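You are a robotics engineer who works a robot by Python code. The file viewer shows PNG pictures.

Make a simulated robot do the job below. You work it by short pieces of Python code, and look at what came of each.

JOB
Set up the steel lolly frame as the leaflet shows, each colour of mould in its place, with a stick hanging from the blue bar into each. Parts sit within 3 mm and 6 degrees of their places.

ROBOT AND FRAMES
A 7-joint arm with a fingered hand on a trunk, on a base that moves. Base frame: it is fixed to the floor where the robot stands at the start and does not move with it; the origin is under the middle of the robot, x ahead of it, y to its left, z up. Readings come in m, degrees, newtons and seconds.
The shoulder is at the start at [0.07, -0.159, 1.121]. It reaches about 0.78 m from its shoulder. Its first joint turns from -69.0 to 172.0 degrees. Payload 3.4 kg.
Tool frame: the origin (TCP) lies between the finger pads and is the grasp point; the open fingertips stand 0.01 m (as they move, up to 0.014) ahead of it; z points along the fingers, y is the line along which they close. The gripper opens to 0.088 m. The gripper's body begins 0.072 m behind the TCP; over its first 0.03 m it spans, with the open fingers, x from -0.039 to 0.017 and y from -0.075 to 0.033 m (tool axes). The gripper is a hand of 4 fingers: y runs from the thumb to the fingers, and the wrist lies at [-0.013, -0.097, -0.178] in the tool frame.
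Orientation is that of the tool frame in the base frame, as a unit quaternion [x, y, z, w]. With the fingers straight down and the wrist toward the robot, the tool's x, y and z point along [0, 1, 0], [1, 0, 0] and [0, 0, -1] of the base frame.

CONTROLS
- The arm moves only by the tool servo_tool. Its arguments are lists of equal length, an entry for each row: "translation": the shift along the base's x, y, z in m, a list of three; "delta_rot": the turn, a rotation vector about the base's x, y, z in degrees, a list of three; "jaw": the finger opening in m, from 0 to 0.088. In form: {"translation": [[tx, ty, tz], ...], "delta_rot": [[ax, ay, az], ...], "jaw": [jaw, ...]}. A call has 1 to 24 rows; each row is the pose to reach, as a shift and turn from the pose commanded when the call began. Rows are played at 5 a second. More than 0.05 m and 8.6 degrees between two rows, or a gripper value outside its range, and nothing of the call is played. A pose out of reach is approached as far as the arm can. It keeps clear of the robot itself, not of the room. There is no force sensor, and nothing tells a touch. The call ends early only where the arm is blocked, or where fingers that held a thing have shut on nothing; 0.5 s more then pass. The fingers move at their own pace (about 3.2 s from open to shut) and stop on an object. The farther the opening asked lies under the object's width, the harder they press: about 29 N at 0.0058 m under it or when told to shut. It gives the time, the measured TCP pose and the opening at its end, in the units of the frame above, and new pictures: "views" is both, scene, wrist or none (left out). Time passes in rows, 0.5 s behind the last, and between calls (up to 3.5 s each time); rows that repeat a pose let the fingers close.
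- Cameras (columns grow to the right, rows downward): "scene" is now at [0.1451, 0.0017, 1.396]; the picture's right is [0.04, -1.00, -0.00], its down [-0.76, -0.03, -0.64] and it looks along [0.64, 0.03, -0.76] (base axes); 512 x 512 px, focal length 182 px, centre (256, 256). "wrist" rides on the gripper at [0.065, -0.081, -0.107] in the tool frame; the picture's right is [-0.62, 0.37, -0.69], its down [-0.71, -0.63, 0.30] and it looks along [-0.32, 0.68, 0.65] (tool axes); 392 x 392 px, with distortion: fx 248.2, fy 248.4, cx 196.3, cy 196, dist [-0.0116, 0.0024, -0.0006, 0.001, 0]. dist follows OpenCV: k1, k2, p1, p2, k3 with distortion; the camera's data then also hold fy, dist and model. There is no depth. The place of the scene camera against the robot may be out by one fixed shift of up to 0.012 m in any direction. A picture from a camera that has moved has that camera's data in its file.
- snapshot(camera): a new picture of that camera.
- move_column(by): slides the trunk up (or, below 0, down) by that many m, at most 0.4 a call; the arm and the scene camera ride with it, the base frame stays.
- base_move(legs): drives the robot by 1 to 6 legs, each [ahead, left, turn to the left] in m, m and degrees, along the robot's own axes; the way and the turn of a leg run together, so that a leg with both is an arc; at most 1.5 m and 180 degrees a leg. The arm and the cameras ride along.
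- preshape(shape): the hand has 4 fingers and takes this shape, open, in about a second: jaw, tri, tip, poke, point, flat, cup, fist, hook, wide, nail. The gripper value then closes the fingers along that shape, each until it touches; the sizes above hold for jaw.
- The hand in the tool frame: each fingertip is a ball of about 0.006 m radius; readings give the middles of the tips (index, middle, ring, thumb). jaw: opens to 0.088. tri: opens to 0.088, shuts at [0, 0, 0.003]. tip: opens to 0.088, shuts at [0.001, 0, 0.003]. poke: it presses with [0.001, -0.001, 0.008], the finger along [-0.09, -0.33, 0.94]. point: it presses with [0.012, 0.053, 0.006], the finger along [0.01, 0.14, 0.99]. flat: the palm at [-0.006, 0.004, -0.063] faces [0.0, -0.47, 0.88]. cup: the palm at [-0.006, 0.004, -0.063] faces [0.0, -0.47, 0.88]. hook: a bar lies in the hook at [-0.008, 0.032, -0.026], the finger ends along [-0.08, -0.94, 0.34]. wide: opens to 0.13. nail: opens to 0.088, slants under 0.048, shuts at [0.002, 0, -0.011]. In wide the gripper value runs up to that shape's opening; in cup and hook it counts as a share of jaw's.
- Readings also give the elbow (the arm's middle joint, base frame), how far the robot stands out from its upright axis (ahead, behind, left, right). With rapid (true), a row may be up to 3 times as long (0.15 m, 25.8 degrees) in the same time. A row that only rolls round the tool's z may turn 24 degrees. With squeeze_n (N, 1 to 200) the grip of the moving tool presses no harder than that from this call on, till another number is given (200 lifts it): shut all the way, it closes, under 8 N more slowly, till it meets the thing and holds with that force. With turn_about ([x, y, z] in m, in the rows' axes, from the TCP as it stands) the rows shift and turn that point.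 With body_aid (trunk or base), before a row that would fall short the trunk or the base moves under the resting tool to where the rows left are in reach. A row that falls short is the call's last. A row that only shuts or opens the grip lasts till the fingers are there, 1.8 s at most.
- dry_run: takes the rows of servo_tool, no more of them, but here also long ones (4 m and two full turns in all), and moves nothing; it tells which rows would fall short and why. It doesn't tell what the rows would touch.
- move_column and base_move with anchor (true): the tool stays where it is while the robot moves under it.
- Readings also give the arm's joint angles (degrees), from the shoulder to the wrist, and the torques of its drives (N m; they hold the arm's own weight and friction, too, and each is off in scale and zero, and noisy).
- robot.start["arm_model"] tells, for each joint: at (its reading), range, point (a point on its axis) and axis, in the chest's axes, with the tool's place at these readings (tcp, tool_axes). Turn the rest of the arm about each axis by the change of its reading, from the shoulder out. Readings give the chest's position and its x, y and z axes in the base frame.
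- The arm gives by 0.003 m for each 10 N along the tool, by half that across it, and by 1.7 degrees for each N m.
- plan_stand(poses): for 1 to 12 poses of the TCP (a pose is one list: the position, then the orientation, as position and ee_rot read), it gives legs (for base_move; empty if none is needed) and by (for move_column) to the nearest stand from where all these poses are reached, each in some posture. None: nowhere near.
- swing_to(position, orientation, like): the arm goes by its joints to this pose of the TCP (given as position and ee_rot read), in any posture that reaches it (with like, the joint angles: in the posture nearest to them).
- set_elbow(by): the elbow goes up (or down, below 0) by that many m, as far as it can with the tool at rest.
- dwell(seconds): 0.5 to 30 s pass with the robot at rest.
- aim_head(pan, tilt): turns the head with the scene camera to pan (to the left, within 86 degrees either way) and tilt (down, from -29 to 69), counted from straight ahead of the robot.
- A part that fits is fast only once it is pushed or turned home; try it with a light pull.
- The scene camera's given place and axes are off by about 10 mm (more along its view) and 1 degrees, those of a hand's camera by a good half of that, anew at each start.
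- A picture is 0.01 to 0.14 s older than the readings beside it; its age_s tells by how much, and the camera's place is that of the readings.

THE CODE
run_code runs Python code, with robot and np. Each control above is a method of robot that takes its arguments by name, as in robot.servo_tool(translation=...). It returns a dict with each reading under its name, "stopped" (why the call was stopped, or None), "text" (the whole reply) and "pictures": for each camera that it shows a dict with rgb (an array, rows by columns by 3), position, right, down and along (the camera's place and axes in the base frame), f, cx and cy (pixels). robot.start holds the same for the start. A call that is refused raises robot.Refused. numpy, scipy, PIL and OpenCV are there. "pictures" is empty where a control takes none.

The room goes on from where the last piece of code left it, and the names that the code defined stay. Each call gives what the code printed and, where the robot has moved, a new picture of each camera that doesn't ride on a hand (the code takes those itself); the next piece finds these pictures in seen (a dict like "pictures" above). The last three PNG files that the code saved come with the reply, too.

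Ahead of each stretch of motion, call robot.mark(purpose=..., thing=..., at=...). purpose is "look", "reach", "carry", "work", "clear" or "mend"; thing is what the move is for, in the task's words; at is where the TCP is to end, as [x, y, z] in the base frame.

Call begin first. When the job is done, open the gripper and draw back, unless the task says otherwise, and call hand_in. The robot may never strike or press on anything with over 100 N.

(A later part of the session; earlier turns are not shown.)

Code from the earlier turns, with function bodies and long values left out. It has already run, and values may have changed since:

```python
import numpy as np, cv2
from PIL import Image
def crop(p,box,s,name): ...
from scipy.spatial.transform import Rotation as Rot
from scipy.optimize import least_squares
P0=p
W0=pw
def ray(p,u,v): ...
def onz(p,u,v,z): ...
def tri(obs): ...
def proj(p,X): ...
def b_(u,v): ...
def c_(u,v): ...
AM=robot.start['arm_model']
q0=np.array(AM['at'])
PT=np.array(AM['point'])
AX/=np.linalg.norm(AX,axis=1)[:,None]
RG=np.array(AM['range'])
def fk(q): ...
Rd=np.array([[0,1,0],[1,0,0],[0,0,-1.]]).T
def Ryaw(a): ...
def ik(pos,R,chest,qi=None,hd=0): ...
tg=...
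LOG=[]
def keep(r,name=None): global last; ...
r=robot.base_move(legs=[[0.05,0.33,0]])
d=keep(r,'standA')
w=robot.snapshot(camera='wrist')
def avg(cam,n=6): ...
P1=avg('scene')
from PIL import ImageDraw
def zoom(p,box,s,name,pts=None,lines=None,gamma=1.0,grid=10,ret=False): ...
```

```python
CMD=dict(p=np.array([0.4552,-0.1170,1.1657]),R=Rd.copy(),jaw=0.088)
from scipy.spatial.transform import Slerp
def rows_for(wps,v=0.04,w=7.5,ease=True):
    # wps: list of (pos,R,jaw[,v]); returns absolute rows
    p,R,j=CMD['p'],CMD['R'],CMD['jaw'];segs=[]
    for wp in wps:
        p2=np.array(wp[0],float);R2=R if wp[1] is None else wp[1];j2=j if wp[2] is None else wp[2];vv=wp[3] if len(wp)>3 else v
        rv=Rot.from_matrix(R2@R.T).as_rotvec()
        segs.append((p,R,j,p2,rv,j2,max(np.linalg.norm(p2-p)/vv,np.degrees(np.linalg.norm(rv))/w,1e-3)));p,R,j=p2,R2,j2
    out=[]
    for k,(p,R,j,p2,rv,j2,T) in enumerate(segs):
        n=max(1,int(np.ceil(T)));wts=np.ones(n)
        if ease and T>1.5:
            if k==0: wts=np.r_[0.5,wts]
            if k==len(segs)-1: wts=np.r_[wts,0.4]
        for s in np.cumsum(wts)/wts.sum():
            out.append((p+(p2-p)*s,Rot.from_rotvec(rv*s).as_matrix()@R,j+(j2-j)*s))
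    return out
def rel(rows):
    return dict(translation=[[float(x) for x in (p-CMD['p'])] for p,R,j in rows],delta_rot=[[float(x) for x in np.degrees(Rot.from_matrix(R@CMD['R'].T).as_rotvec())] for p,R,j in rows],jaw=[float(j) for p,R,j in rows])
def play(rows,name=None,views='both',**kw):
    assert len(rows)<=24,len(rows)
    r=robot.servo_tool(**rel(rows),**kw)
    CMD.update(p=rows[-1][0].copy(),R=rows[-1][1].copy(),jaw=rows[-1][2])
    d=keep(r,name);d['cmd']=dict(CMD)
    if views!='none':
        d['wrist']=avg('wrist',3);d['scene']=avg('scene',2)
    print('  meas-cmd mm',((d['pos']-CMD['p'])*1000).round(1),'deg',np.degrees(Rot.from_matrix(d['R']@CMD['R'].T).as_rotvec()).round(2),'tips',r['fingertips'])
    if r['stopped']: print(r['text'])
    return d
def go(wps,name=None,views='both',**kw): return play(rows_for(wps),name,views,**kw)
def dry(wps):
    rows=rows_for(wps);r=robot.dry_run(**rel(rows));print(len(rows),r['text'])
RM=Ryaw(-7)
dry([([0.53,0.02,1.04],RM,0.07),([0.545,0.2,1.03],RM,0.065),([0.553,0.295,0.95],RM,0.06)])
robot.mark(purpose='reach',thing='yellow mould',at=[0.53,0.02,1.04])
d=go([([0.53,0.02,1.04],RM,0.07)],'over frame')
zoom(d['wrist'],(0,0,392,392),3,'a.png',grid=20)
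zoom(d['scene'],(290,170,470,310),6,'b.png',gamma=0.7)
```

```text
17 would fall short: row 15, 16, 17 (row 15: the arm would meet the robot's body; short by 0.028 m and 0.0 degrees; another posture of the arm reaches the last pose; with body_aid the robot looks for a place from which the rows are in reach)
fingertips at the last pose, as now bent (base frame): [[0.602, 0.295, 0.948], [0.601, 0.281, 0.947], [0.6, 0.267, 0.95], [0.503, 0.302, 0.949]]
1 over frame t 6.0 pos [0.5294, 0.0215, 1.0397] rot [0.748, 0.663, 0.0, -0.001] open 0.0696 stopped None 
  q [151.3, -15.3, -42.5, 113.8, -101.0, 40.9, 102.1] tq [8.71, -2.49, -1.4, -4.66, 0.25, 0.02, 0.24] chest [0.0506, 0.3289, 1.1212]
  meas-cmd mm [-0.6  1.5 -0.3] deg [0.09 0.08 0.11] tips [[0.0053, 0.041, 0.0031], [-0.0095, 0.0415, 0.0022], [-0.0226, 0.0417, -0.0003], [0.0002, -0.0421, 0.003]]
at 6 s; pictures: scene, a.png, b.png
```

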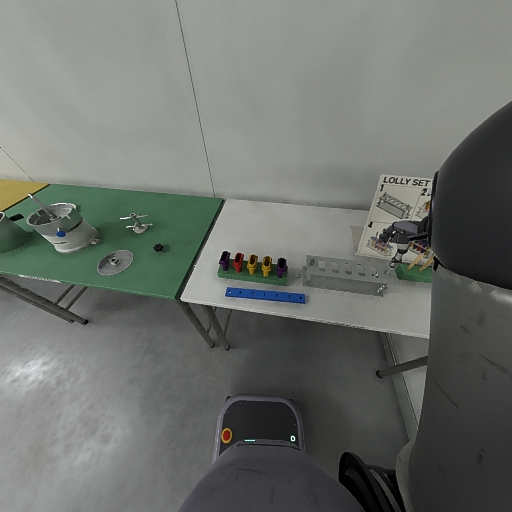

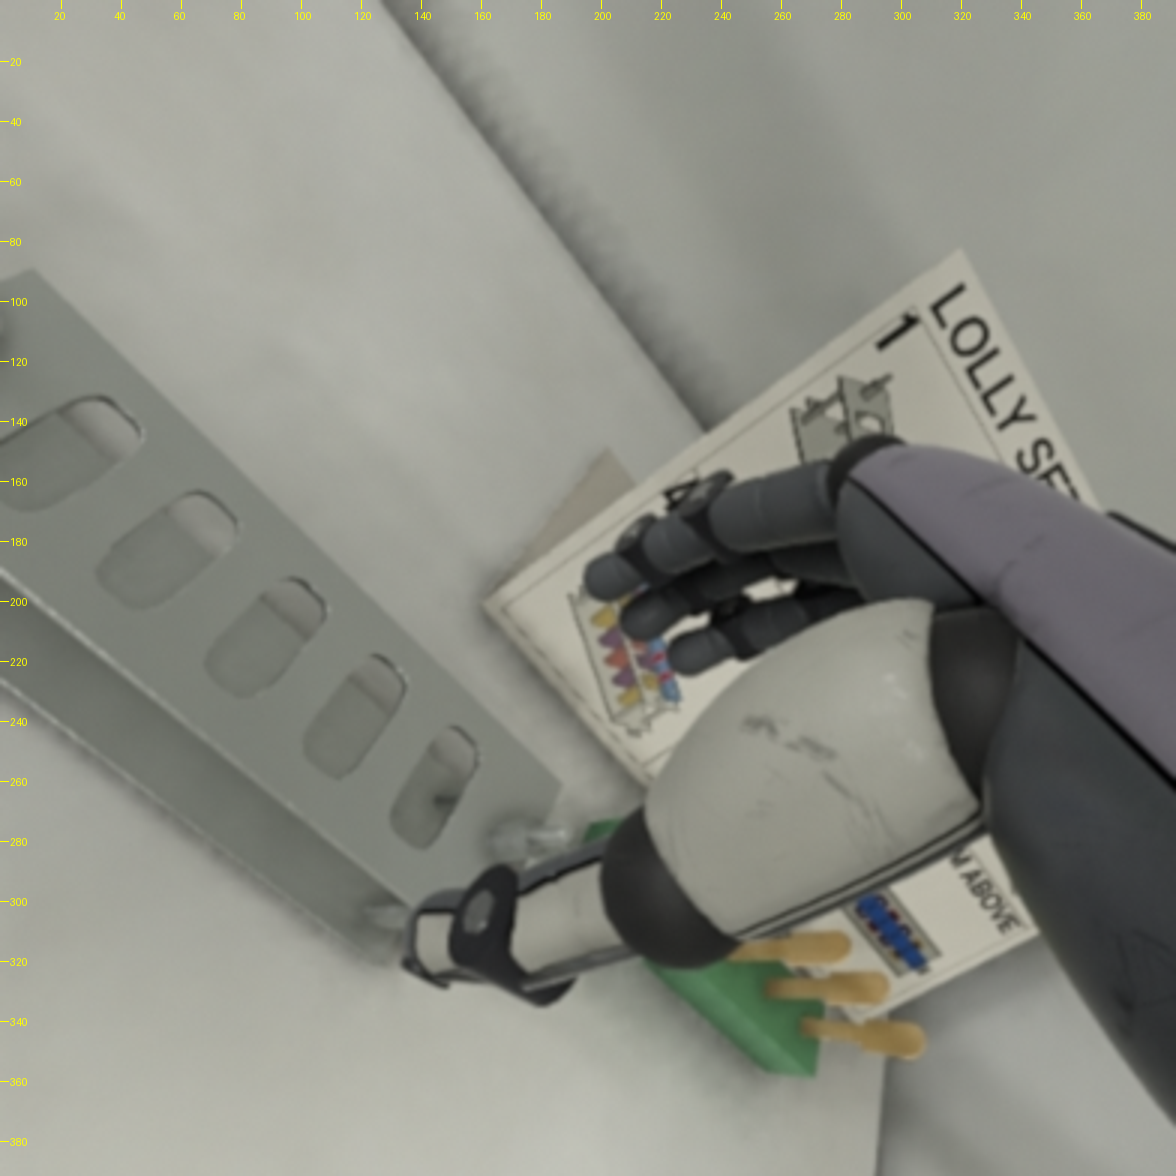

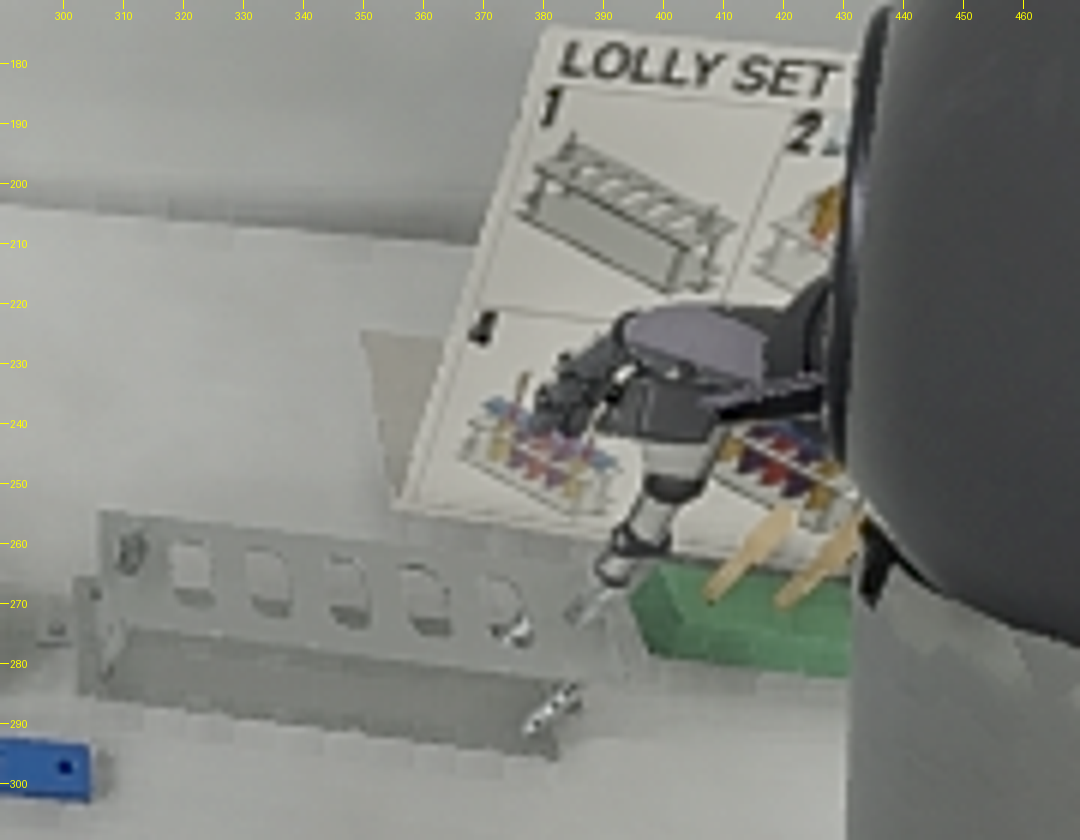

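```python
ch=np.array(last['chest position']);qn=np.array(last['joint angles'])
print(fk(qn)[0]+ch,last['position'])
for tgt in ([0.53,0.17,1.04],[0.54,0.22,1.04]):
    q,e,el=ik(tgt,RM,ch,[125,20,50,115,-110,-55,100]);print(q.round(0),e,el)
    for s in np.linspace(0,1,6):
        p_,R_,e_=fk(qn+(q-qn)*s);print('   ',p_+ch,np.degrees(Rot.from_matrix(R_@RM.T).as_rotvec()).round(0),e_+ch)
for tgt in ([0.553,0.295,0.94],[0.57,0.43,0.94],[0.57,0.43,1.02],[0.55,0.2,1.02],[0.55,0.1,1.02],[0.55,0.03,1.02],[0.544,-0.04,1.02],[0.544,-0.04,0.93]):
    q,e,el=ik(tgt,RM,ch,q);print(tgt,q.round(0),round(e,1),el)
```

```text
[0.5299 0.0218 1.0423] [0.5294, 0.0215, 1.0397]
[ 126.   62.   69.  122. -104.  -75.   69.] 0.0020492927922931762 [ 0.252  -0.0622  1.2054]
    [0.5299 0.0218 1.0423] [-0.  0.  0.] [0.2706 0.2271 1.3527]
    [0.5279 0.0776 0.9226] [2. 8. 4.] [0.2977 0.1614 1.3395]
    [0.5187 0.1582 0.8711] [ 3. 12.  9.] [0.3113 0.0979 1.3143]
    [0.5203 0.2207 0.8892] [ 4. 10. 12.] [0.3092 0.038  1.2814]
    [0.5316 0.2293 0.956 ] [3. 5. 9.] [ 0.2897 -0.0164  1.2441]
    [0.53 0.17 1.04] [0. 0. 0.] [ 0.252  -0.0622  1.2054]
[ 128.   50.   66.  119. -103.  -73.   77.] 0.0016165424592706154 [ 0.2835 -0.0272  1.2351]
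    [0.5299 0.0218 1.0423] [-0.  0.  0.] [0.2706 0.2271 1.3527]
    [0.5357 0.0773 0.9322] [1. 7. 3.] [0.2963 0.1723 1.3409]
    [0.5314 0.1564 0.8808] [ 1. 10.  7.] [0.3117 0.119  1.3207]
    [0.5318 0.2249 0.8927] [1. 9. 9.] [0.3155 0.0675 1.2951]
    [0.539  0.2518 0.9542] [1. 5. 7.] [0.3065 0.0183 1.2661]
    [0.54 0.22 1.04] [0. 0. 0.] [ 0.2835 -0.0272  1.2351]
[0.553, 0.295, 0.94] [ 122.   30.   53.  115. -112.  -61.   99.] 0.0 [0.3441 0.0537 1.2443]
[0.57, 0.43, 0.94] [ 115.    5.   62.   93. -105.  -67.  100.] 0.0 [0.3809 0.1725 1.2271]
[0.57, 0.43, 1.02] [123.   7.  66.  91. -94. -70.  92.] 0.0 [0.3613 0.1661 1.2662]
[0.55, 0.2, 1.02] [ 126.   53.   64.  118. -106.  -71.   75.] 0.0 [ 0.2798 -0.0372  1.2216]
[0.55, 0.1, 1.02] [ 121.   71.   70.  117. -107.  -71.   55.] 0.0 [ 0.2245 -0.0845  1.1727]
[0.55, 0.03, 1.02] [ 117.   80.   74.  112. -105.  -70.   41.] 0.0 [ 0.1922 -0.0987  1.1506]
[0.544, -0.04, 1.02] [ 115.   86.   78.  104. -101.  -68.   27.] 0.0 [ 0.1663 -0.1053  1.1369]
[0.544, -0.04, 0.93] [ 107.   87.   69.  106. -109.  -54.   32.] 0.0 [ 0.1606 -0.1066  1.1244]
at 6 s; pictures: none, as the robot has not moved
```

```python
def dryl(wps,pr=True):
    r=robot.dry_run(**rel([(np.array(p,float),R,0.06) for p,R in wps]))
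    if pr: print(r['text'].split('\n')[0])
    return r
def Rp(a,yaw=-7): return Ryaw(yaw)@Rot.from_euler('x',-a,degrees=True).as_matrix()
print(Rp(20)[:,2])
tail=[([0.553,0.295,0.98],RM),([0.553,0.295,0.94],RM),([0.553,0.295,1.01],RM),([0.544,-0.04,1.01],RM),([0.544,-0.04,0.93],RM),([0.544,-0.04,0.98],RM),([0.57,0.43,0.98],RM),([0.57,0.43,0.94],RM),([0.57,0.43,1.01],RM),([0.56,0.1,1.01],RM),([0.483,0.309,1.0],RM),([0.483,0.309,0.86],RM)]
r=dryl([([0.54,0.2,1.03],RM)]+tail);print(r.keys())
for a in (10,20,30):
    dryl([([0.54,0.12,1.02],Rp(a)),([0.54,0.22,1.02],Rp(a))]+tail)
dryl([([0.54,0.12,0.99],RM)]+tail)
dryl([([0.50,0.15,0.99],RM)]+tail)
```

```text
[ 0.3395 -0.0417 -0.9397]
would fall short: row 1, 2, 3, 4, 5, 8, 9, 10, 11, 12, 13 (row 1: the arm would meet the robot's body; short by 0.011 m and 0.0 degrees; another posture of the arm reaches the last pose; with body_aid the robot looks for a place from which the rows are in reach)
dict_keys(['stopped', 'text', 'would fall short', 'fingertips at the last pose, as now bent (base frame)', 'pictures'])
would fall short: row 9 (row 9: the arm would meet the robot's body; short by 0.139 m and 0.0 degrees; another posture of the arm reaches the last pose; with body_aid the robot looks for a place from which the rows are in reach)
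would fall short: row 1, 3 (row 1: the arm would meet the robot's body; short by 0.01 m and 2.0 degrees; another posture of the arm reaches the last pose; with body_aid the robot looks for a place from which the rows are in reach)
would fall short: row 1 (row 1: the arm would meet the robot's body; short by 0.015 m and 5.0 degrees; another posture of the arm reaches the last pose; with body_aid the robot looks for a place from which the rows are in reach)
would fall short: row 2, 3, 4, 5, 8, 9, 10, 11, 12, 13 (row 2: the arm would meet the robot's body; short by 0.055 m and 0.0 degrees; another posture of the arm reaches the last pose; with body_aid the robot looks for a place from which the rows are in reach)
would fall short: row 2, 3, 4, 5, 8, 9, 10, 11, 12, 13 (row 2: the arm would meet the robot's body; short by 0.058 m and 0.0 degrees; another posture of the arm reaches the last pose; with body_aid the robot looks for a place from which the rows are in reach)
at 6 s; pictures: scene
```

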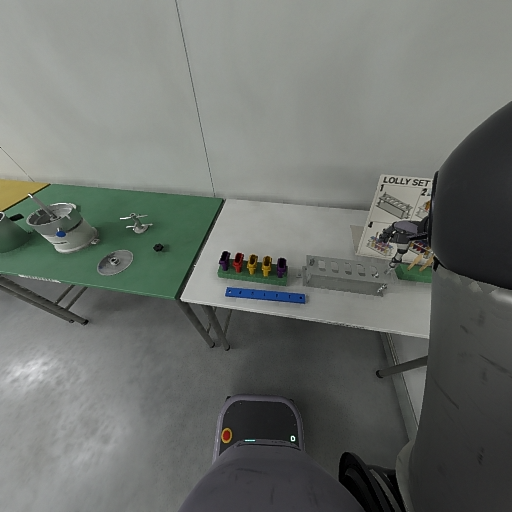

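```python
for x,z,a,yaw in [(0.58,1.02,15,-7),(0.6,1.02,20,-7),(0.62,1.03,20,-7),(0.6,1.01,15,5),(0.6,1.02,20,15),(0.57,1.02,15,20),(0.57,1.02,10,30)]:
    print(x,z,a,yaw,end=': ')
    dryl([([x,0.12,z],Rp(a,yaw)),([x,0.22,z],Rp(a,yaw))]+tail)
```

```text
0.58 1.02 15 -7: every row is in reach
0.6 1.02 20 -7: every row is in reach
0.62 1.03 20 -7: every row is in reach
0.6 1.01 15 5: would fall short: row 9 (row 9: the arm would meet the robot's body; short by 0.139 m and 0.0 degrees; another posture of the arm reaches the last pose; with body_aid the robot looks for a place from which the rows are in reach)
0.6 1.02 20 15: every row is in reach
0.57 1.02 15 20: every row is in reach
0.57 1.02 10 30: would fall short: row 9 (row 9: the arm would meet the robot's body; short by 0.139 m and 0.0 degrees; another posture of the arm reaches the last pose; with body_aid the robot looks for a place from which the rows are in reach)
at 6 s; pictures: scene
```

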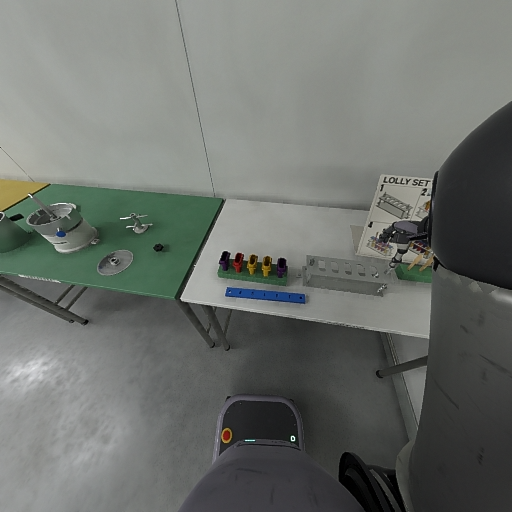

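```python
wp=[([0.585,0.12,1.02],Rp(16),0.068),([0.58,0.19,1.02],Rp(15),0.066)]
dry(wp+[([0.58,0.22,1.02],Rp(15),0.066),([0.553,0.295,0.985],RM,0.062)])
robot.mark(purpose='reach',thing='yellow mould',at=[0.58,0.19,1.02])
d=go(wp,'frame left')
zoom(d['wrist'],(0,0,392,392),3,'a.png',grid=20)
zoom(d['scene'],(210,170,390,310),6,'b.png',gamma=0.7)
```

```text
11 every row is in reach
fingertips at the last pose, as now bent (base frame): [[0.594, 0.296, 0.982], [0.592, 0.282, 0.982], [0.592, 0.268, 0.985], [0.511, 0.301, 0.982]]
2 frame left t 8.6 pos [0.5799, 0.19, 1.0207] rot [0.742, 0.657, 0.085, 0.097] open 0.066 stopped None 
  q [161.7, -19.2, -5.2, 122.8, -26.4, 13.4, 46.2] tq [8.02, 1.0, -0.67, -4.63, 0.23, 0.34, 0.22] chest [0.0504, 0.3299, 1.1198]
  meas-cmd mm [-0.1  0.   0.7] deg [-0.05  0.18  0.04] tips [[0.0049, 0.0393, 0.0026], [-0.0088, 0.0398, 0.0023], [-0.0228, 0.0402, -0.0004], [-0.0007, -0.0411, 0.0032]]
at 9 s; pictures: scene, a.png, b.png
```

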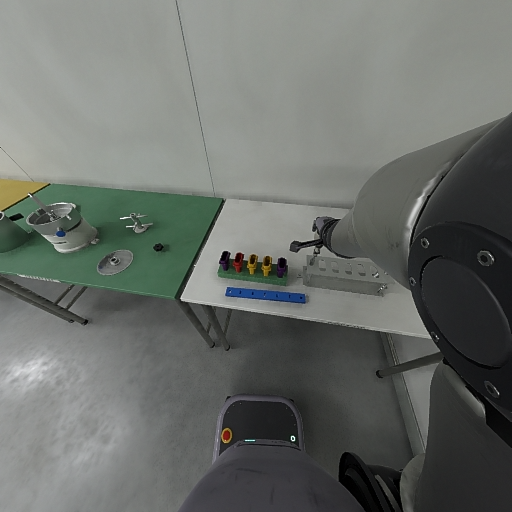

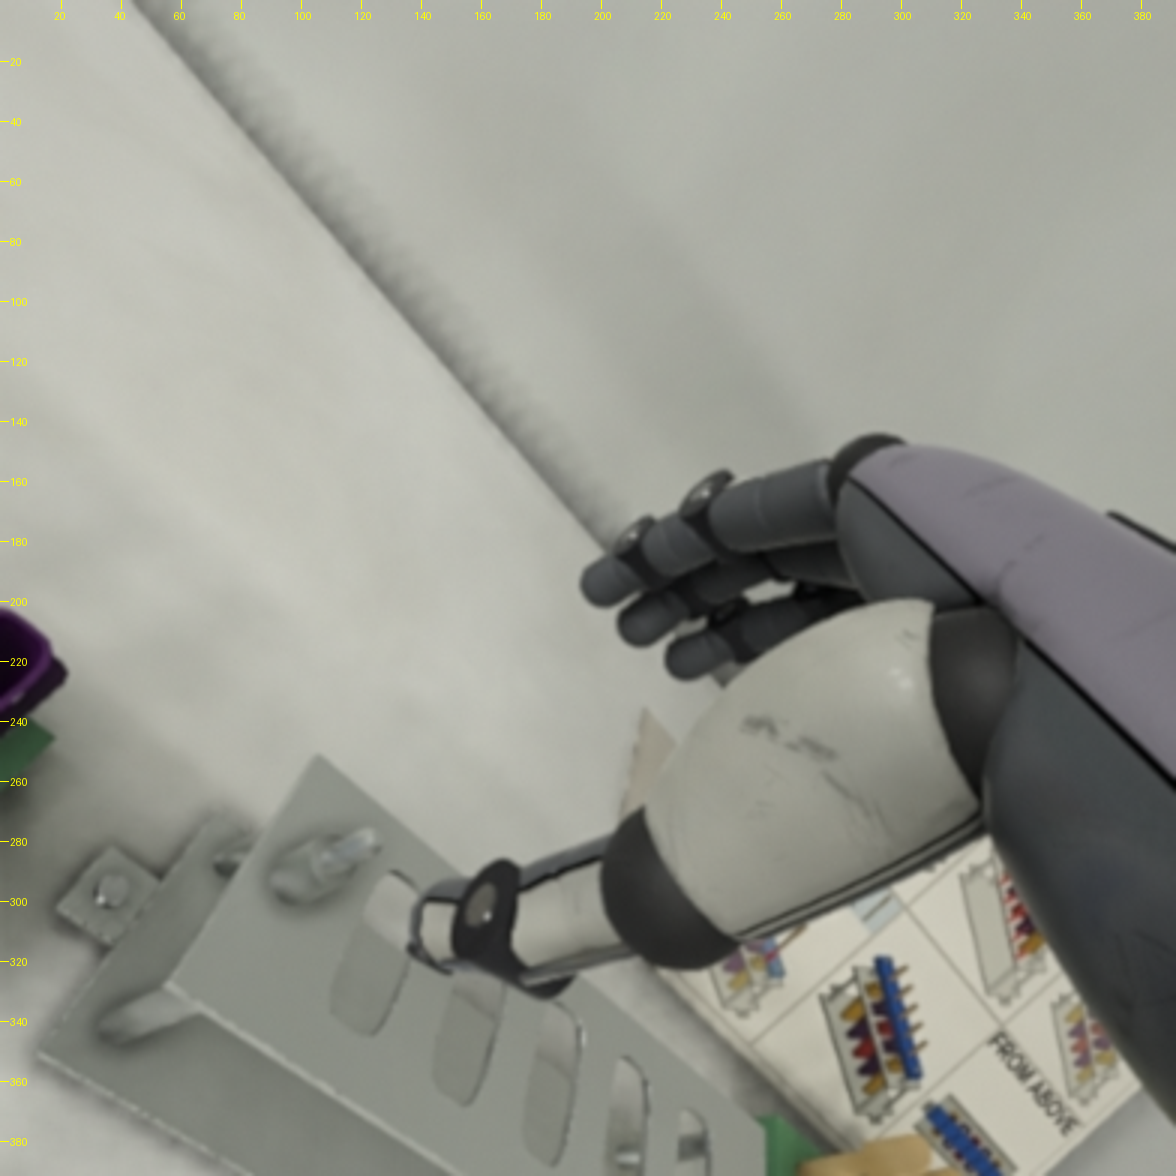

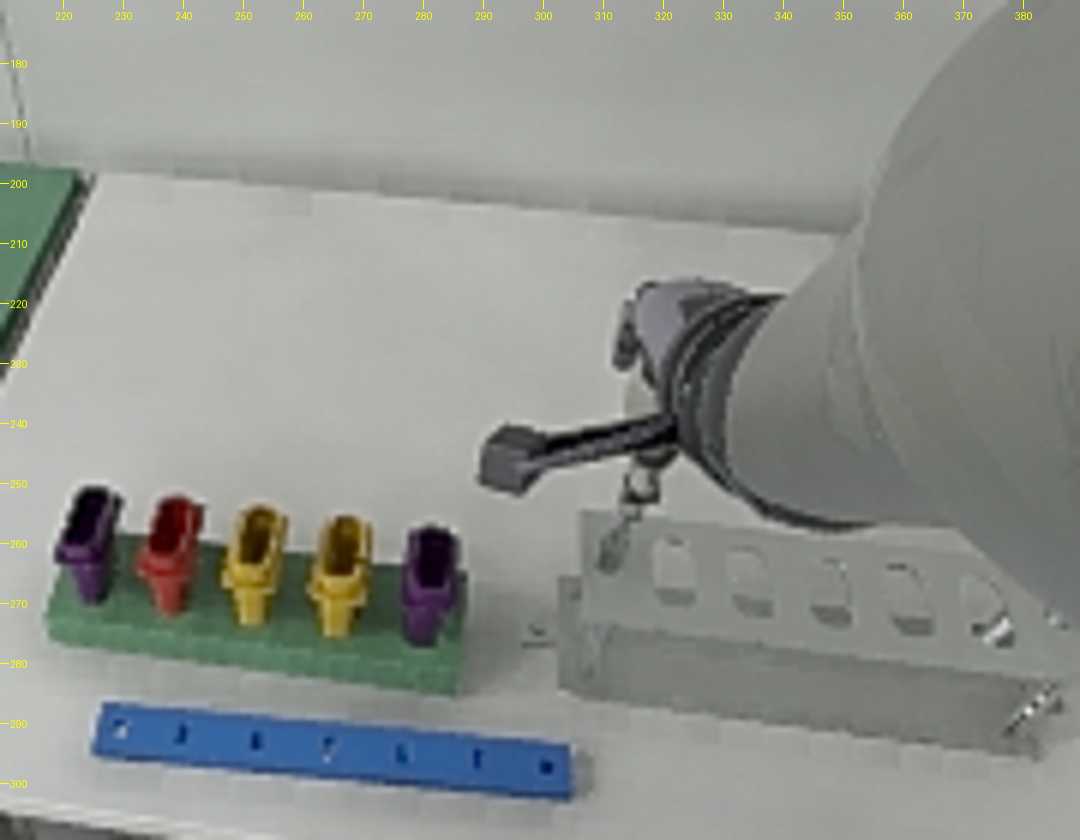

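```python
robot.mark(purpose='reach',thing='yellow mould',at=[0.551,0.293,0.99])
d=go([([0.58,0.22,1.02],Rp(15),0.066),([0.551,0.293,0.99],RM,0.062)],'above m4')
zoom(d['wrist'],(0,0,392,392),3,'a.png',grid=20)
zoom(d['scene'],(210,170,390,310),6,'b.png',gamma=0.7)
```

```text
3 above m4 t 12.2 pos [0.5524, 0.2939, 0.9914] rot [0.747, 0.664, -0.003, 0.001] open 0.0621 stopped None 
  q [144.1, 17.7, 37.9, 113.9, 88.0, 45.4, -85.6] tq [8.69, -1.02, 2.84, -4.23, -0.06, 0.01, 0.11] chest [0.0506, 0.3294, 1.12]
  meas-cmd mm [1.4 0.9 1.4] deg [-0.31  0.18  0.27] tips [[0.005, 0.0366, 0.0029], [-0.009, 0.0368, 0.0032], [-0.0235, 0.0366, 0.0005], [-0.001, -0.0385, 0.0032]]
at 12 s; pictures: scene, a.png, b.png
```

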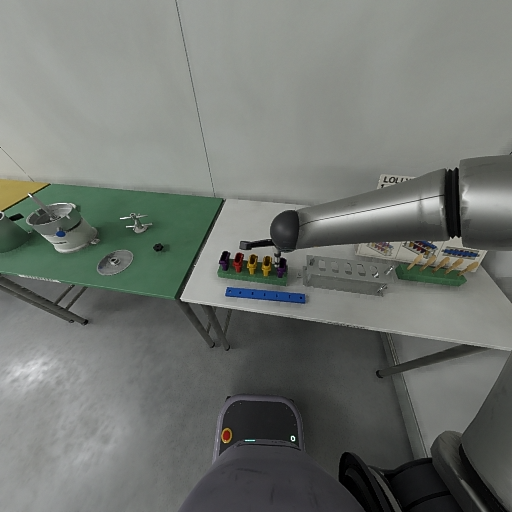

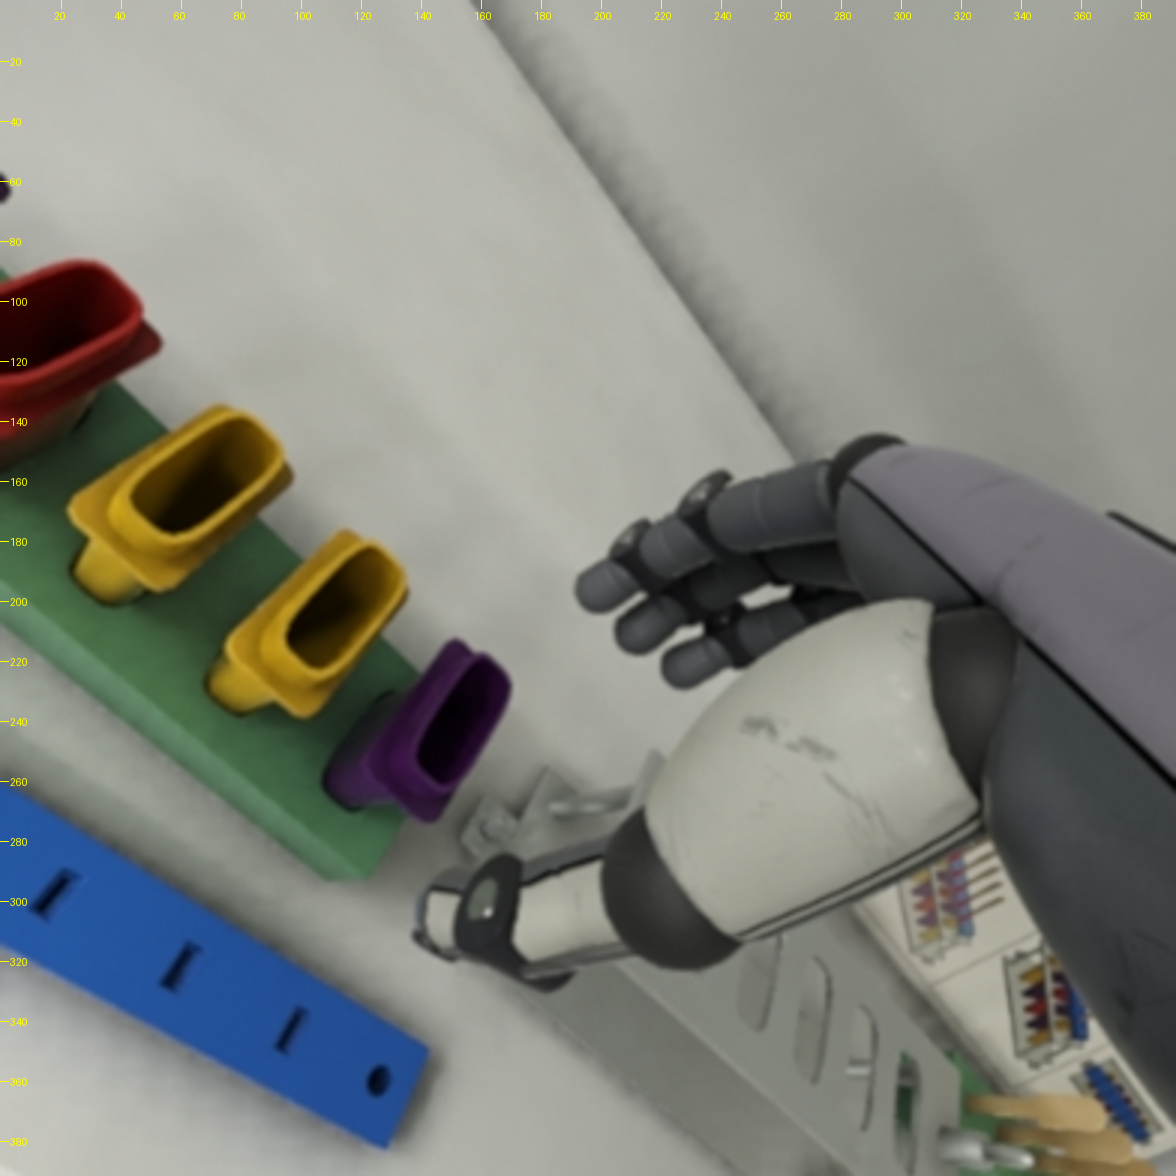

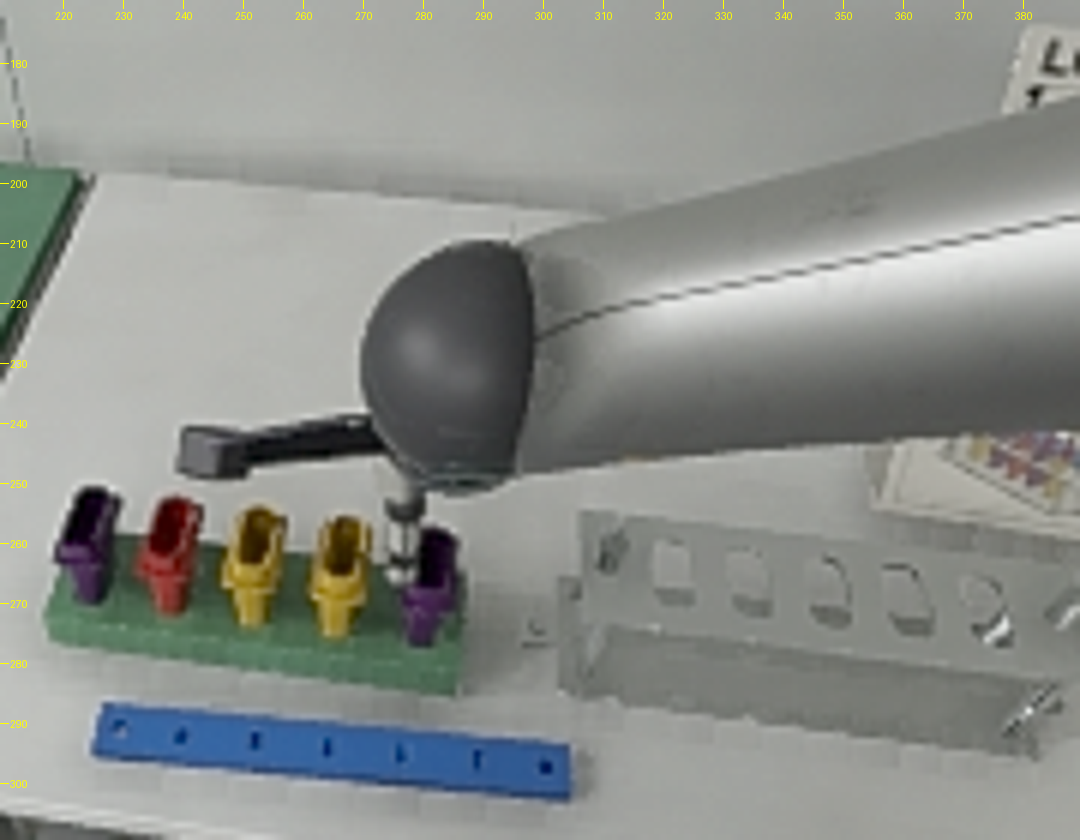

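```python
def camR(p): return np.array([p['right'],p['down'],p['along']]).T
for d in LOG:
    w=d['wrist'];print(d['R'].T@(w['position']-d['pos']),np.degrees(Rot.from_matrix(d['R'].T@camR(w)).as_rotvec()), end=' | ')
    if 'cmd' in d: print(d['cmd']['R'].T@(w['position']-d['cmd']['p']),np.degrees(Rot.from_matrix(d['cmd']['R'].T@camR(w)).as_rotvec()),d['scene']['position'])
    else: print()
def tiles(items,name,half=14,s=10,cols=4,gamma=1.0,auto=True):
    ims=[]
    for lab,p,u,v in items:
        box=(int(round(u))-half,int(round(v))-half,int(round(u))+half,int(round(v))+half)
        a=p['rgb']
        if auto:
            c=a[max(box[1],0):box[3],max(box[0],0):box[2]].astype(float);lo,hi=c.min(),c.max()
            a=np.clip((a-lo)/(hi-lo+1e-6)*235+10,0,255).astype(np.uint8)
        im=zoom(a,box,s,None,pts=[(u,v)],gamma=gamma,grid=5,ret=True);ImageDraw.Draw(im).text((30,im.height-14),f'{lab} ({u:.1f},{v:.1f})',fill=(255,0,0));ims.append(im)
    W=ims[0].width+4;rows=(len(ims)+cols-1)//cols
    o=Image.new('RGB',(W*cols,W*rows))
    for i,im in enumerate(ims): o.paste(im,(W*(i%cols),W*(i//cols)))
    o.save(name)
V={'ws':W0,'s0':P0,'s1':P1}
for i,d in enumerate(LOG): V['w%d'%i]=d['wrist']
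OBS=[('w0','topBR',101,193.5),('w0','topFR',62.5,223.5),('w0','baseFR',47.5,237),('w0','leafBL',101,158.5),('w0','leafTL',225,66.5),('w0','sblkFL',111,236.5),
('w1','topBL',10.5,89),('w1','topBR',186,260),('w1','leafBL',160.5,200.5),('w1','leafTL',319.5,82.5),('w1','flap',202,148.5),
('w2','topBL',105.5,251),('w2','topFL',54.5,328),('w2','baseFL',12,351),('w2','flap',214.5,235.5),('w2','screwL',36.5,296.5),('w2','tabB',37,281),('w2','tabF',18.5,302),('w2','mblkBR',18,245),('w2','topBR',255,378),
('w3','baseBL',181.5,255),('w3','topBL',217.5,249),('w3','screwL',165,274),('w3','topBR',319,358)]
tiles([(v+n,V[v],u,w) for v,n,u,w in OBS[:12]],'a.png');tiles([(v+n,V[v],u,w) for v,n,u,w in OBS[12:]],'b.png')
d=LOG[3];tp=np.array(d['r']['fingertips'])@d['R'].T+d['pos']
print(proj(d['wrist'],tp))
zoom(d['wrist'],(120,160,260,340),6,'c.png',pts=proj(d['wrist'],tp),gamma=0.7)
```

```text
[ 0.0639 -0.0804 -0.1067] [-44.9511  43.7539 128.3527] | 
[ 0.065  -0.0819 -0.1067] [-44.9019  43.6541 128.4352] | [ 0.0661 -0.0827 -0.1066] [-44.7228  43.6134 128.4021] [0.1943 0.3331 1.3965]
[ 0.0651 -0.0821 -0.1048] [-45.0967  43.9067 128.3718] | [ 0.0651 -0.0818 -0.1057] [-45.0531  43.6881 128.3252] [0.1942 0.3338 1.3956]
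[ 0.0647 -0.0815 -0.1055] [-44.9415  43.7252 128.5498] | [ 0.066  -0.0802 -0.1067] [-45.0832  43.4626 128.159 ] [0.1945 0.3332 1.3957]
[[204.3304 197.7596]
 [216.1993 211.7717]
 [230.8984 224.9307]
 [158.6374 303.6416]]
at 12 s; pictures: a.png, b.png, c.png
```

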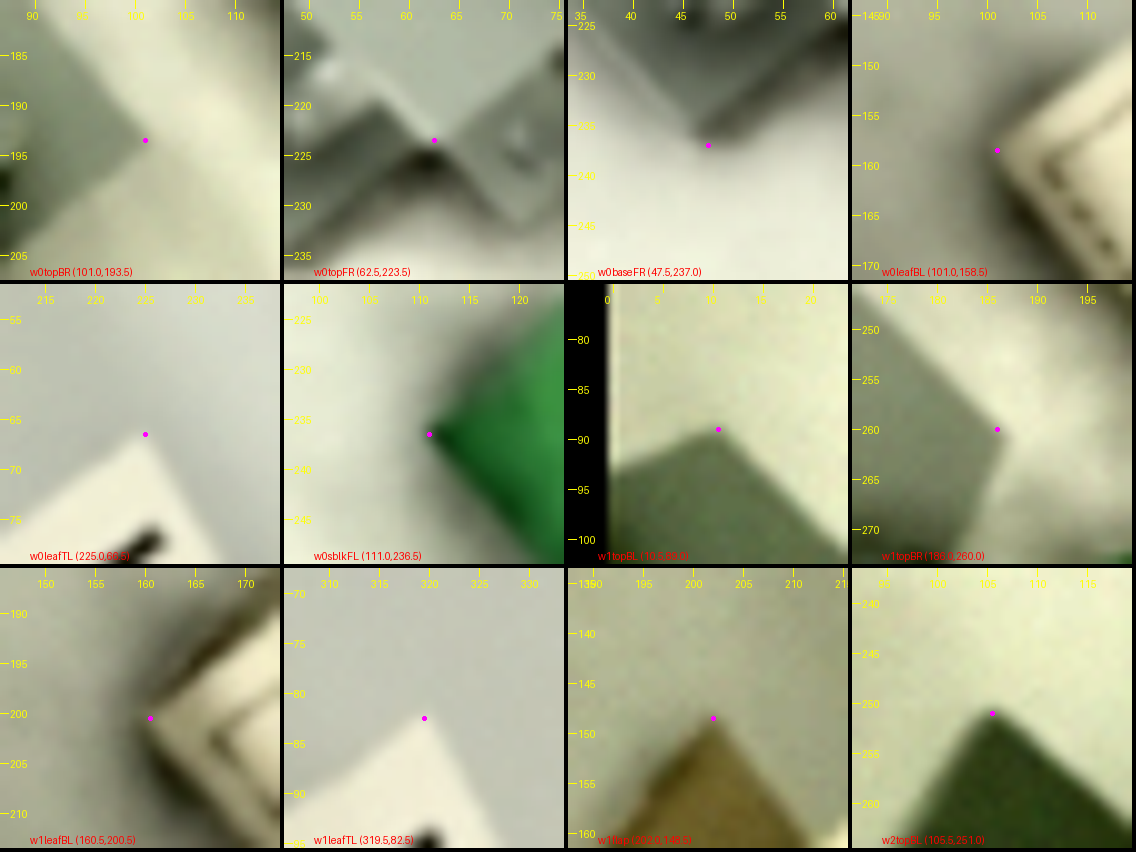

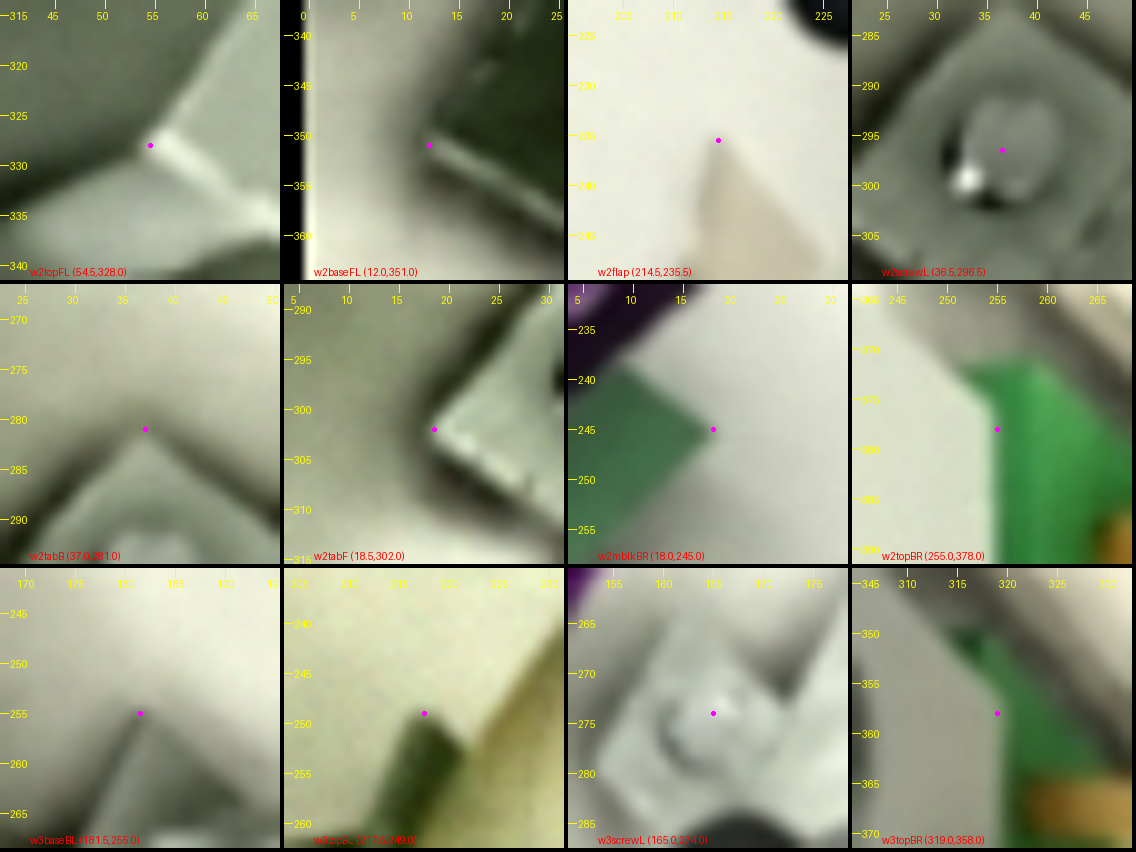

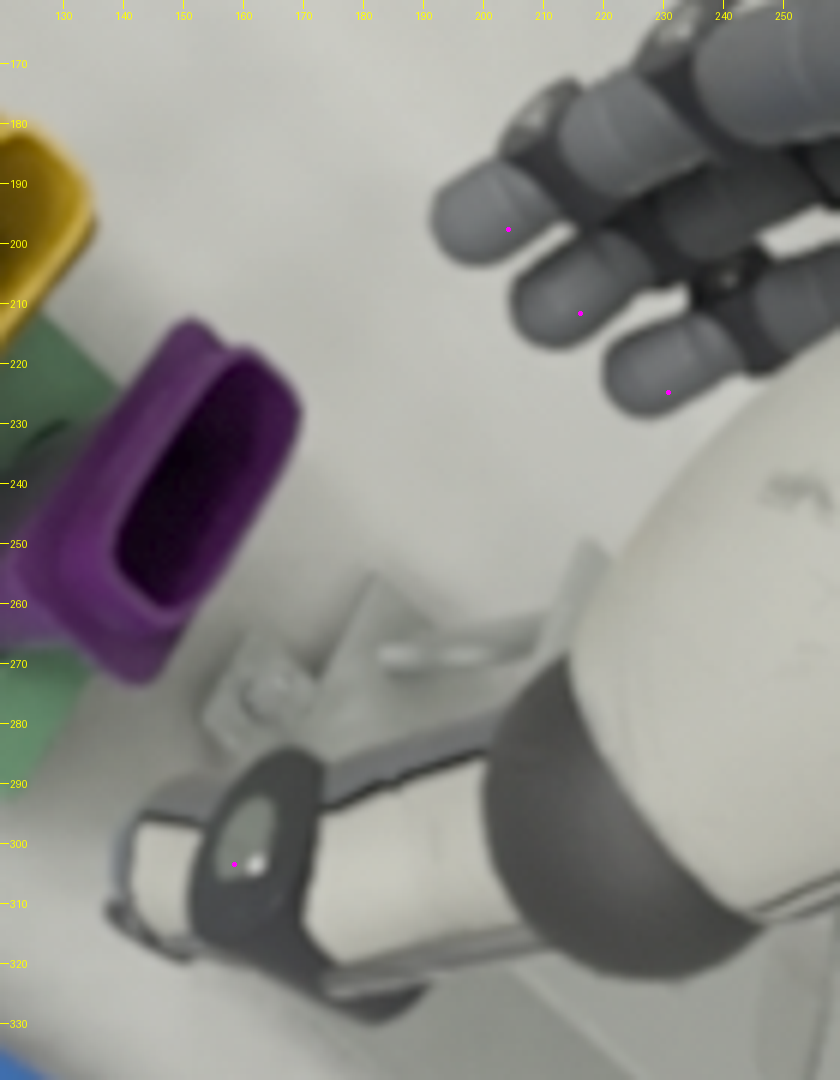

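```python
HE_t0=np.array([0.065,-0.0813,-0.1065]);HE_R0=Rot.from_rotvec(np.radians([-44.96,43.68,128.38])).as_matrix()
def toolpose(d):
    w=d['wrist'];Rc=Rot.from_matrix(camR(w)@HE_R0.T).as_matrix()
    Rs=[Rc,d['R']]+([d['cmd']['R']] if 'cmd' in d and not d.get('nocmd') else [])
    R=Rot.from_matrix(np.array(Rs)).mean().as_matrix()
    ps=[w['position']-R@HE_t0,d['pos']]+([d['cmd']['p']] if 'cmd' in d and not d.get('nocmd') else [])
    return np.mean(ps,0),R
DS=dict(wrist=W0,pos=np.array(robot.start['position']),R=Rd)
def dview(v): return DS if v=='ws' else LOG[int(v[1:])]
rv=lambda x:Rot.from_rotvec(np.radians(x)).as_matrix()
def mk(p,pos,R):
    q=dict(p);q.update(position=pos,right=R[:,0],down=R[:,1],along=R[:,2]);return q
PAR={'he':np.zeros(6),'sc':np.zeros(6)}
_TP={}
def tool(v,P=None):
    P=P or PAR
    if v not in _TP: _TP[v]=toolpose(dview(v))
    p,R=_TP[v];e=P.get('d'+v,np.zeros(6));return p+e[:3]/1000,rv(e[3:])@R
def cam(v,P=None):
    P=P or PAR
    if v[0]=='s':
        p=V[v];R=Rot.from_matrix(camR(p)).as_matrix();e=P['sc']+P.get('d'+v,np.zeros(6));return mk(p,p['position']+R@e[:3]/1000,R@rv(e[3:]))
    e=P['he']
    if v[0]=='t': p,R=np.zeros(3),np.eye(3)
    else: p,R=tool(v,P)
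    return mk(dview(v)['wrist'],p+R@(HE_t0+e[:3]/1000),R@HE_R0@rv(e[3:]))
def solve(resf,keys,P=None,loss='soft_l1',pr=True):
    P=PAR if P is None else P
    sz=[len(P[k]) for k in keys];ix=np.cumsum([0]+sz)
    def un(x):
        Q=dict(P);Q.update({k:x[ix[i]:ix[i+1]] for i,k in enumerate(keys)});return Q
    s=least_squares(lambda x:resf(un(x)),np.concatenate([P[k] for k in keys]),loss=loss,f_scale=2.0,x_scale='jac',max_nfev=40)
    P.update(un(s.x));C=np.linalg.pinv(s.jac.T@s.jac);sd=np.sqrt(np.diag(C))
    if pr: print('rms',np.sqrt(np.mean(s.fun**2)))
    return {k:sd[ix[i]:ix[i+1]] for i,k in enumerate(keys)}
OBS=[('w0','topBR',101.5,193.8),('w0','topFR',62.7,223.3),('w0','leafBL',100.7,158.3),('w0','leafTL',225,66.3),
('w1','topBL',10.5,88.7),('w1','topBR',187.2,260.8),('w1','leafBL',160.2,200.2),('w1','leafTL',319.5,82.2),('w1','flap',202,148.0),
('w2','topBL',105.5,250),('w2','topFL',55.3,327),('w2','flap',214.5,235.0),('w2','screwL',37.3,295.8),('w2','tabB',37,281),('w2','tabF',18.7,301.6),('w2','topBR',254.6,375.8),
('w3','topBL',217.2,248.3),('w3','screwL',164.8,274.7),('w3','topBR',319.7,357),('w3','tabB',161.5,263.3),('w3','tabF',153.2,279.3),
('w0','H3',18.5,134.3),('w0','H4',38.8,158.7),('w0','H5',59.3,181.3),
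('w1','H2',55.5,182.3),('w1','H3',88,211.5),('w1','H4',117.8,237.7),('w1','H5',144.3,261.5),
('w2','H1',125.5,316),('w2','H3',183.5,358),
('s1','H1',321.5,264.7),('s1','H2',334,266.5),('s1','H3',347,268),('s1','H4',360,269.3),('s1','H5',373.5,271),('s1','topBL',306,254.3),('s1','flap',349.3,224.3),('s1','leafTL',380.5,174),('s1','leafBL',355,254),('s1','screwL',298.7,274),
('s0','H1',*c_(266,268)),('s0','H2',*c_(398,282)),('s0','H3',*c_(536,302)),('s0','H4',*c_(678,317)),('s0','H5',*c_(820,330)),('s0','topBL',*c_(115,158)),('s0','topBR',*c_(1003,255)),('s0','topFL',*c_(70,352)),('s0','leafTL',284.5,166.5),('s0','leafBL',*c_(833,160)),
('w3','b6',125.6,359.3),('w3','b5',96.7,342.8),('w3','b4',59.8,321.8),('w3','b3',18,297.3),('s1','b6',300.4,297.3),('s1','b5',289,296),('s1','b4',276.5,295),('s1','b3',264,294),
('s0','b6',*b_(972,632)),('s0','b5',*b_(850,620)),('s0','b4',*b_(712,608)),('s0','b3',*b_(578,597)),
('w3','m3',66,157.3),('w3','m4',114,202),('w3','m5',154,239.3),('s1','m3',252,258.8),('s1','m4',266.4,260.6),('s1','m5',281.2,262.5),('s1','m2',237.7,257.2),('s1','m1',223.5,255.7)]+[('s0','m%d'%(i+1),*b_(*uv)) for i,uv in enumerate([(145,172),(295,188),(450,202),(602,222),(760,238)])]
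TIPS=[(np.array(LOG[3]['r']['fingertips'][i]),uv,s) for i,uv,s in [(0,(199,195.7),0.9),(1,(212.2,210),0.9),(2,(227.4,221.5),0.9),(3,(150.5,301),2.0)]]
def initpts():
    for n in set(o[1] for o in OBS):
        if 'X'+n not in PAR:
            ob=[(cam(v),u,w) for v,m,u,w in OBS if m==n]
            if len(ob)>1: PAR['X'+n]=tri(ob)[0]*1000
    for v in set(o[0] for o in OBS): PAR.setdefault('d'+v,np.zeros(6))
SG=np.array([0.6,0.6,0.6,0.15,0.15,0.15])
def res_pts(P):
    C={v:cam(v,P) for v in set(o[0] for o in OBS)};r=[]
    for v,n,u,w in OBS:
        if 'X'+n in P: r+=list((proj(C[v],P['X'+n]/1000)[0]-[u,w])/(0.4 if v[0]=='s' else 0.6))
    ct=cam('t3',P)
    for X,uv,s in TIPS: r+=list((proj(ct,X)[0]-uv)/s)
    r+=list(P['he']/[4,4,4,.5,.5,.5])+list(P['sc']/[9,9,12,.9,.9,.9])
    for v in sorted(C): r+=list(P['d'+v]/SG/(3 if v in('s0','ws') else 1))
    return np.array(r)
initpts()
sd=solve(res_pts,list(PAR))
for k in sorted(PAR): print(k,PAR[k].round(2),sd[k].round(2))
```

```text
rms 0.5458468697063972
XH1 [589.58 134.87 892.32] [1.92 1.68 2.39]
XH2 [583.46  93.99 894.5 ] [2.13 1.41 2.91]
XH3 [579.68  51.95 892.97] [1.68 1.45 1.63]
XH4 [573.41  10.28 894.22] [1.88 1.48 2.28]
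XH5 [568.05 -31.32 894.88] [1.91 1.54 2.27]
Xb3 [507.67 327.03 829.33] [1.76 1.46 2.98]
Xb4 [504.61 285.17 830.18] [1.75 1.53 2.67]
Xb5 [502.01 243.07 830.  ] [1.77 1.61 2.43]
Xb6 [499.53 205.43 829.21] [1.8  1.68 2.28]
Xflap [893.3  -76.57 822.78] [5.97 3.87 5.06]
XleafBL [703.85 -43.27 825.14] [3.1  1.99 3.58]
XleafTL [ 849.07  -68.84 1086.35] [3.25 1.84 2.4 ]
Xm1 [612.15 471.91 901.04] [3.94 2.75 4.77]
Xm2 [605.56 421.41 902.61] [3.67 2.35 4.42]
Xm3 [600.69 372.97 901.01] [2.67 1.32 3.77]
Xm4 [592.46 321.54 904.89] [2.11 1.34 2.86]
Xm5 [586.34 271.81 905.75] [1.85 1.47 2.35]
XscrewL [597.38 198.79 827.99] [2.31 1.83 3.55]
XtabB [611.93 205.53 821.67] [2.44 1.89 3.66]
XtabF [586.48 209.79 825.29] [2.18 1.79 3.46]
XtopBL [635.91 181.72 893.72] [1.71 1.41 1.67]
XtopBR [601.7  -87.9  895.03] [1.91 1.57 1.9 ]
XtopFL [558.48 189.21 887.95] [1.82 1.51 2.81]
ds0 [-0.05 -0.11  0.3   0.04 -0.05  0.03] [1.68 1.67 1.62 0.21 0.21 0.19]
ds1 [-0.04  0.01  0.    0.    0.01  0.  ] [0.6  0.59 0.59 0.14 0.14 0.14]
dw0 [ 0.24 -0.04 -0.02 -0.01 -0.05 -0.03] [0.58 0.58 0.58 0.14 0.13 0.13]
dw1 [0.07 0.02 0.08 0.01 0.   0.01] [0.52 0.52 0.55 0.13 0.13 0.12]
dw2 [-0.16 -0.32  0.2  -0.07 -0.03 -0.05] [0.51 0.54 0.56 0.13 0.13 0.13]
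dw3 [-0.17  0.29 -0.24  0.11  0.05 -0.01] [0.55 0.58 0.58 0.14 0.14 0.12]
he [-3.33  1.12 -0.06 -0.26  0.08  0.81] [1.03 1.36 1.5  0.3  0.29 0.18]
sc [-11.09  -0.51  16.4    0.24   0.25   0.2 ] [3.03 4.11 2.77 0.4  0.29 0.27]
at 12 s; pictures: none, as the robot has not moved
```

```python
RM=Ryaw(-7.3)
robot.mark(purpose='reach',thing='yellow mould',at=[0.593,0.3235,0.935])
r=robot.preshape(shape='tri');print(r['fingertips'],r['opening']);CMD['jaw']=0.088
d=go([([0.593,0.3235,0.935],RM,0.062,0.022)],'pre m4')
zoom(d['wrist'],(0,0,392,392),3,'a.png',grid=20)
zoom(d['wrist'],(30,100,220,290),6,'b.png',gamma=0.8)
```

```text
[[0.0062, 0.0496, 0.0012], [-0.0057, 0.0489, 0.0024], [-0.0217, -0.0062, -0.0441], [0.0002, -0.0494, 0.0011]] 0.0816
4 pre m4 t 15.5 pos [0.5941, 0.3244, 0.9355] rot [0.749, 0.662, -0.003, -0.001] open 0.0605 stopped None 
  q [131.6, 9.0, 37.5, 101.2, 84.3, 42.9, -81.9] tq [10.65, 0.07, 2.53, -3.68, -0.13, 0.06, 0.2] chest [0.0508, 0.3296, 1.12]
  meas-cmd mm [1.1 0.9 0.5] deg [-0.14  0.33  0.24] tips [[0.0063, 0.0357, 0.0031], [-0.0068, 0.0365, 0.0032], [-0.0202, -0.0061, -0.0475], [-0.0003, -0.0377, 0.0026]]
at 15 s; pictures: scene, a.png, b.png
```

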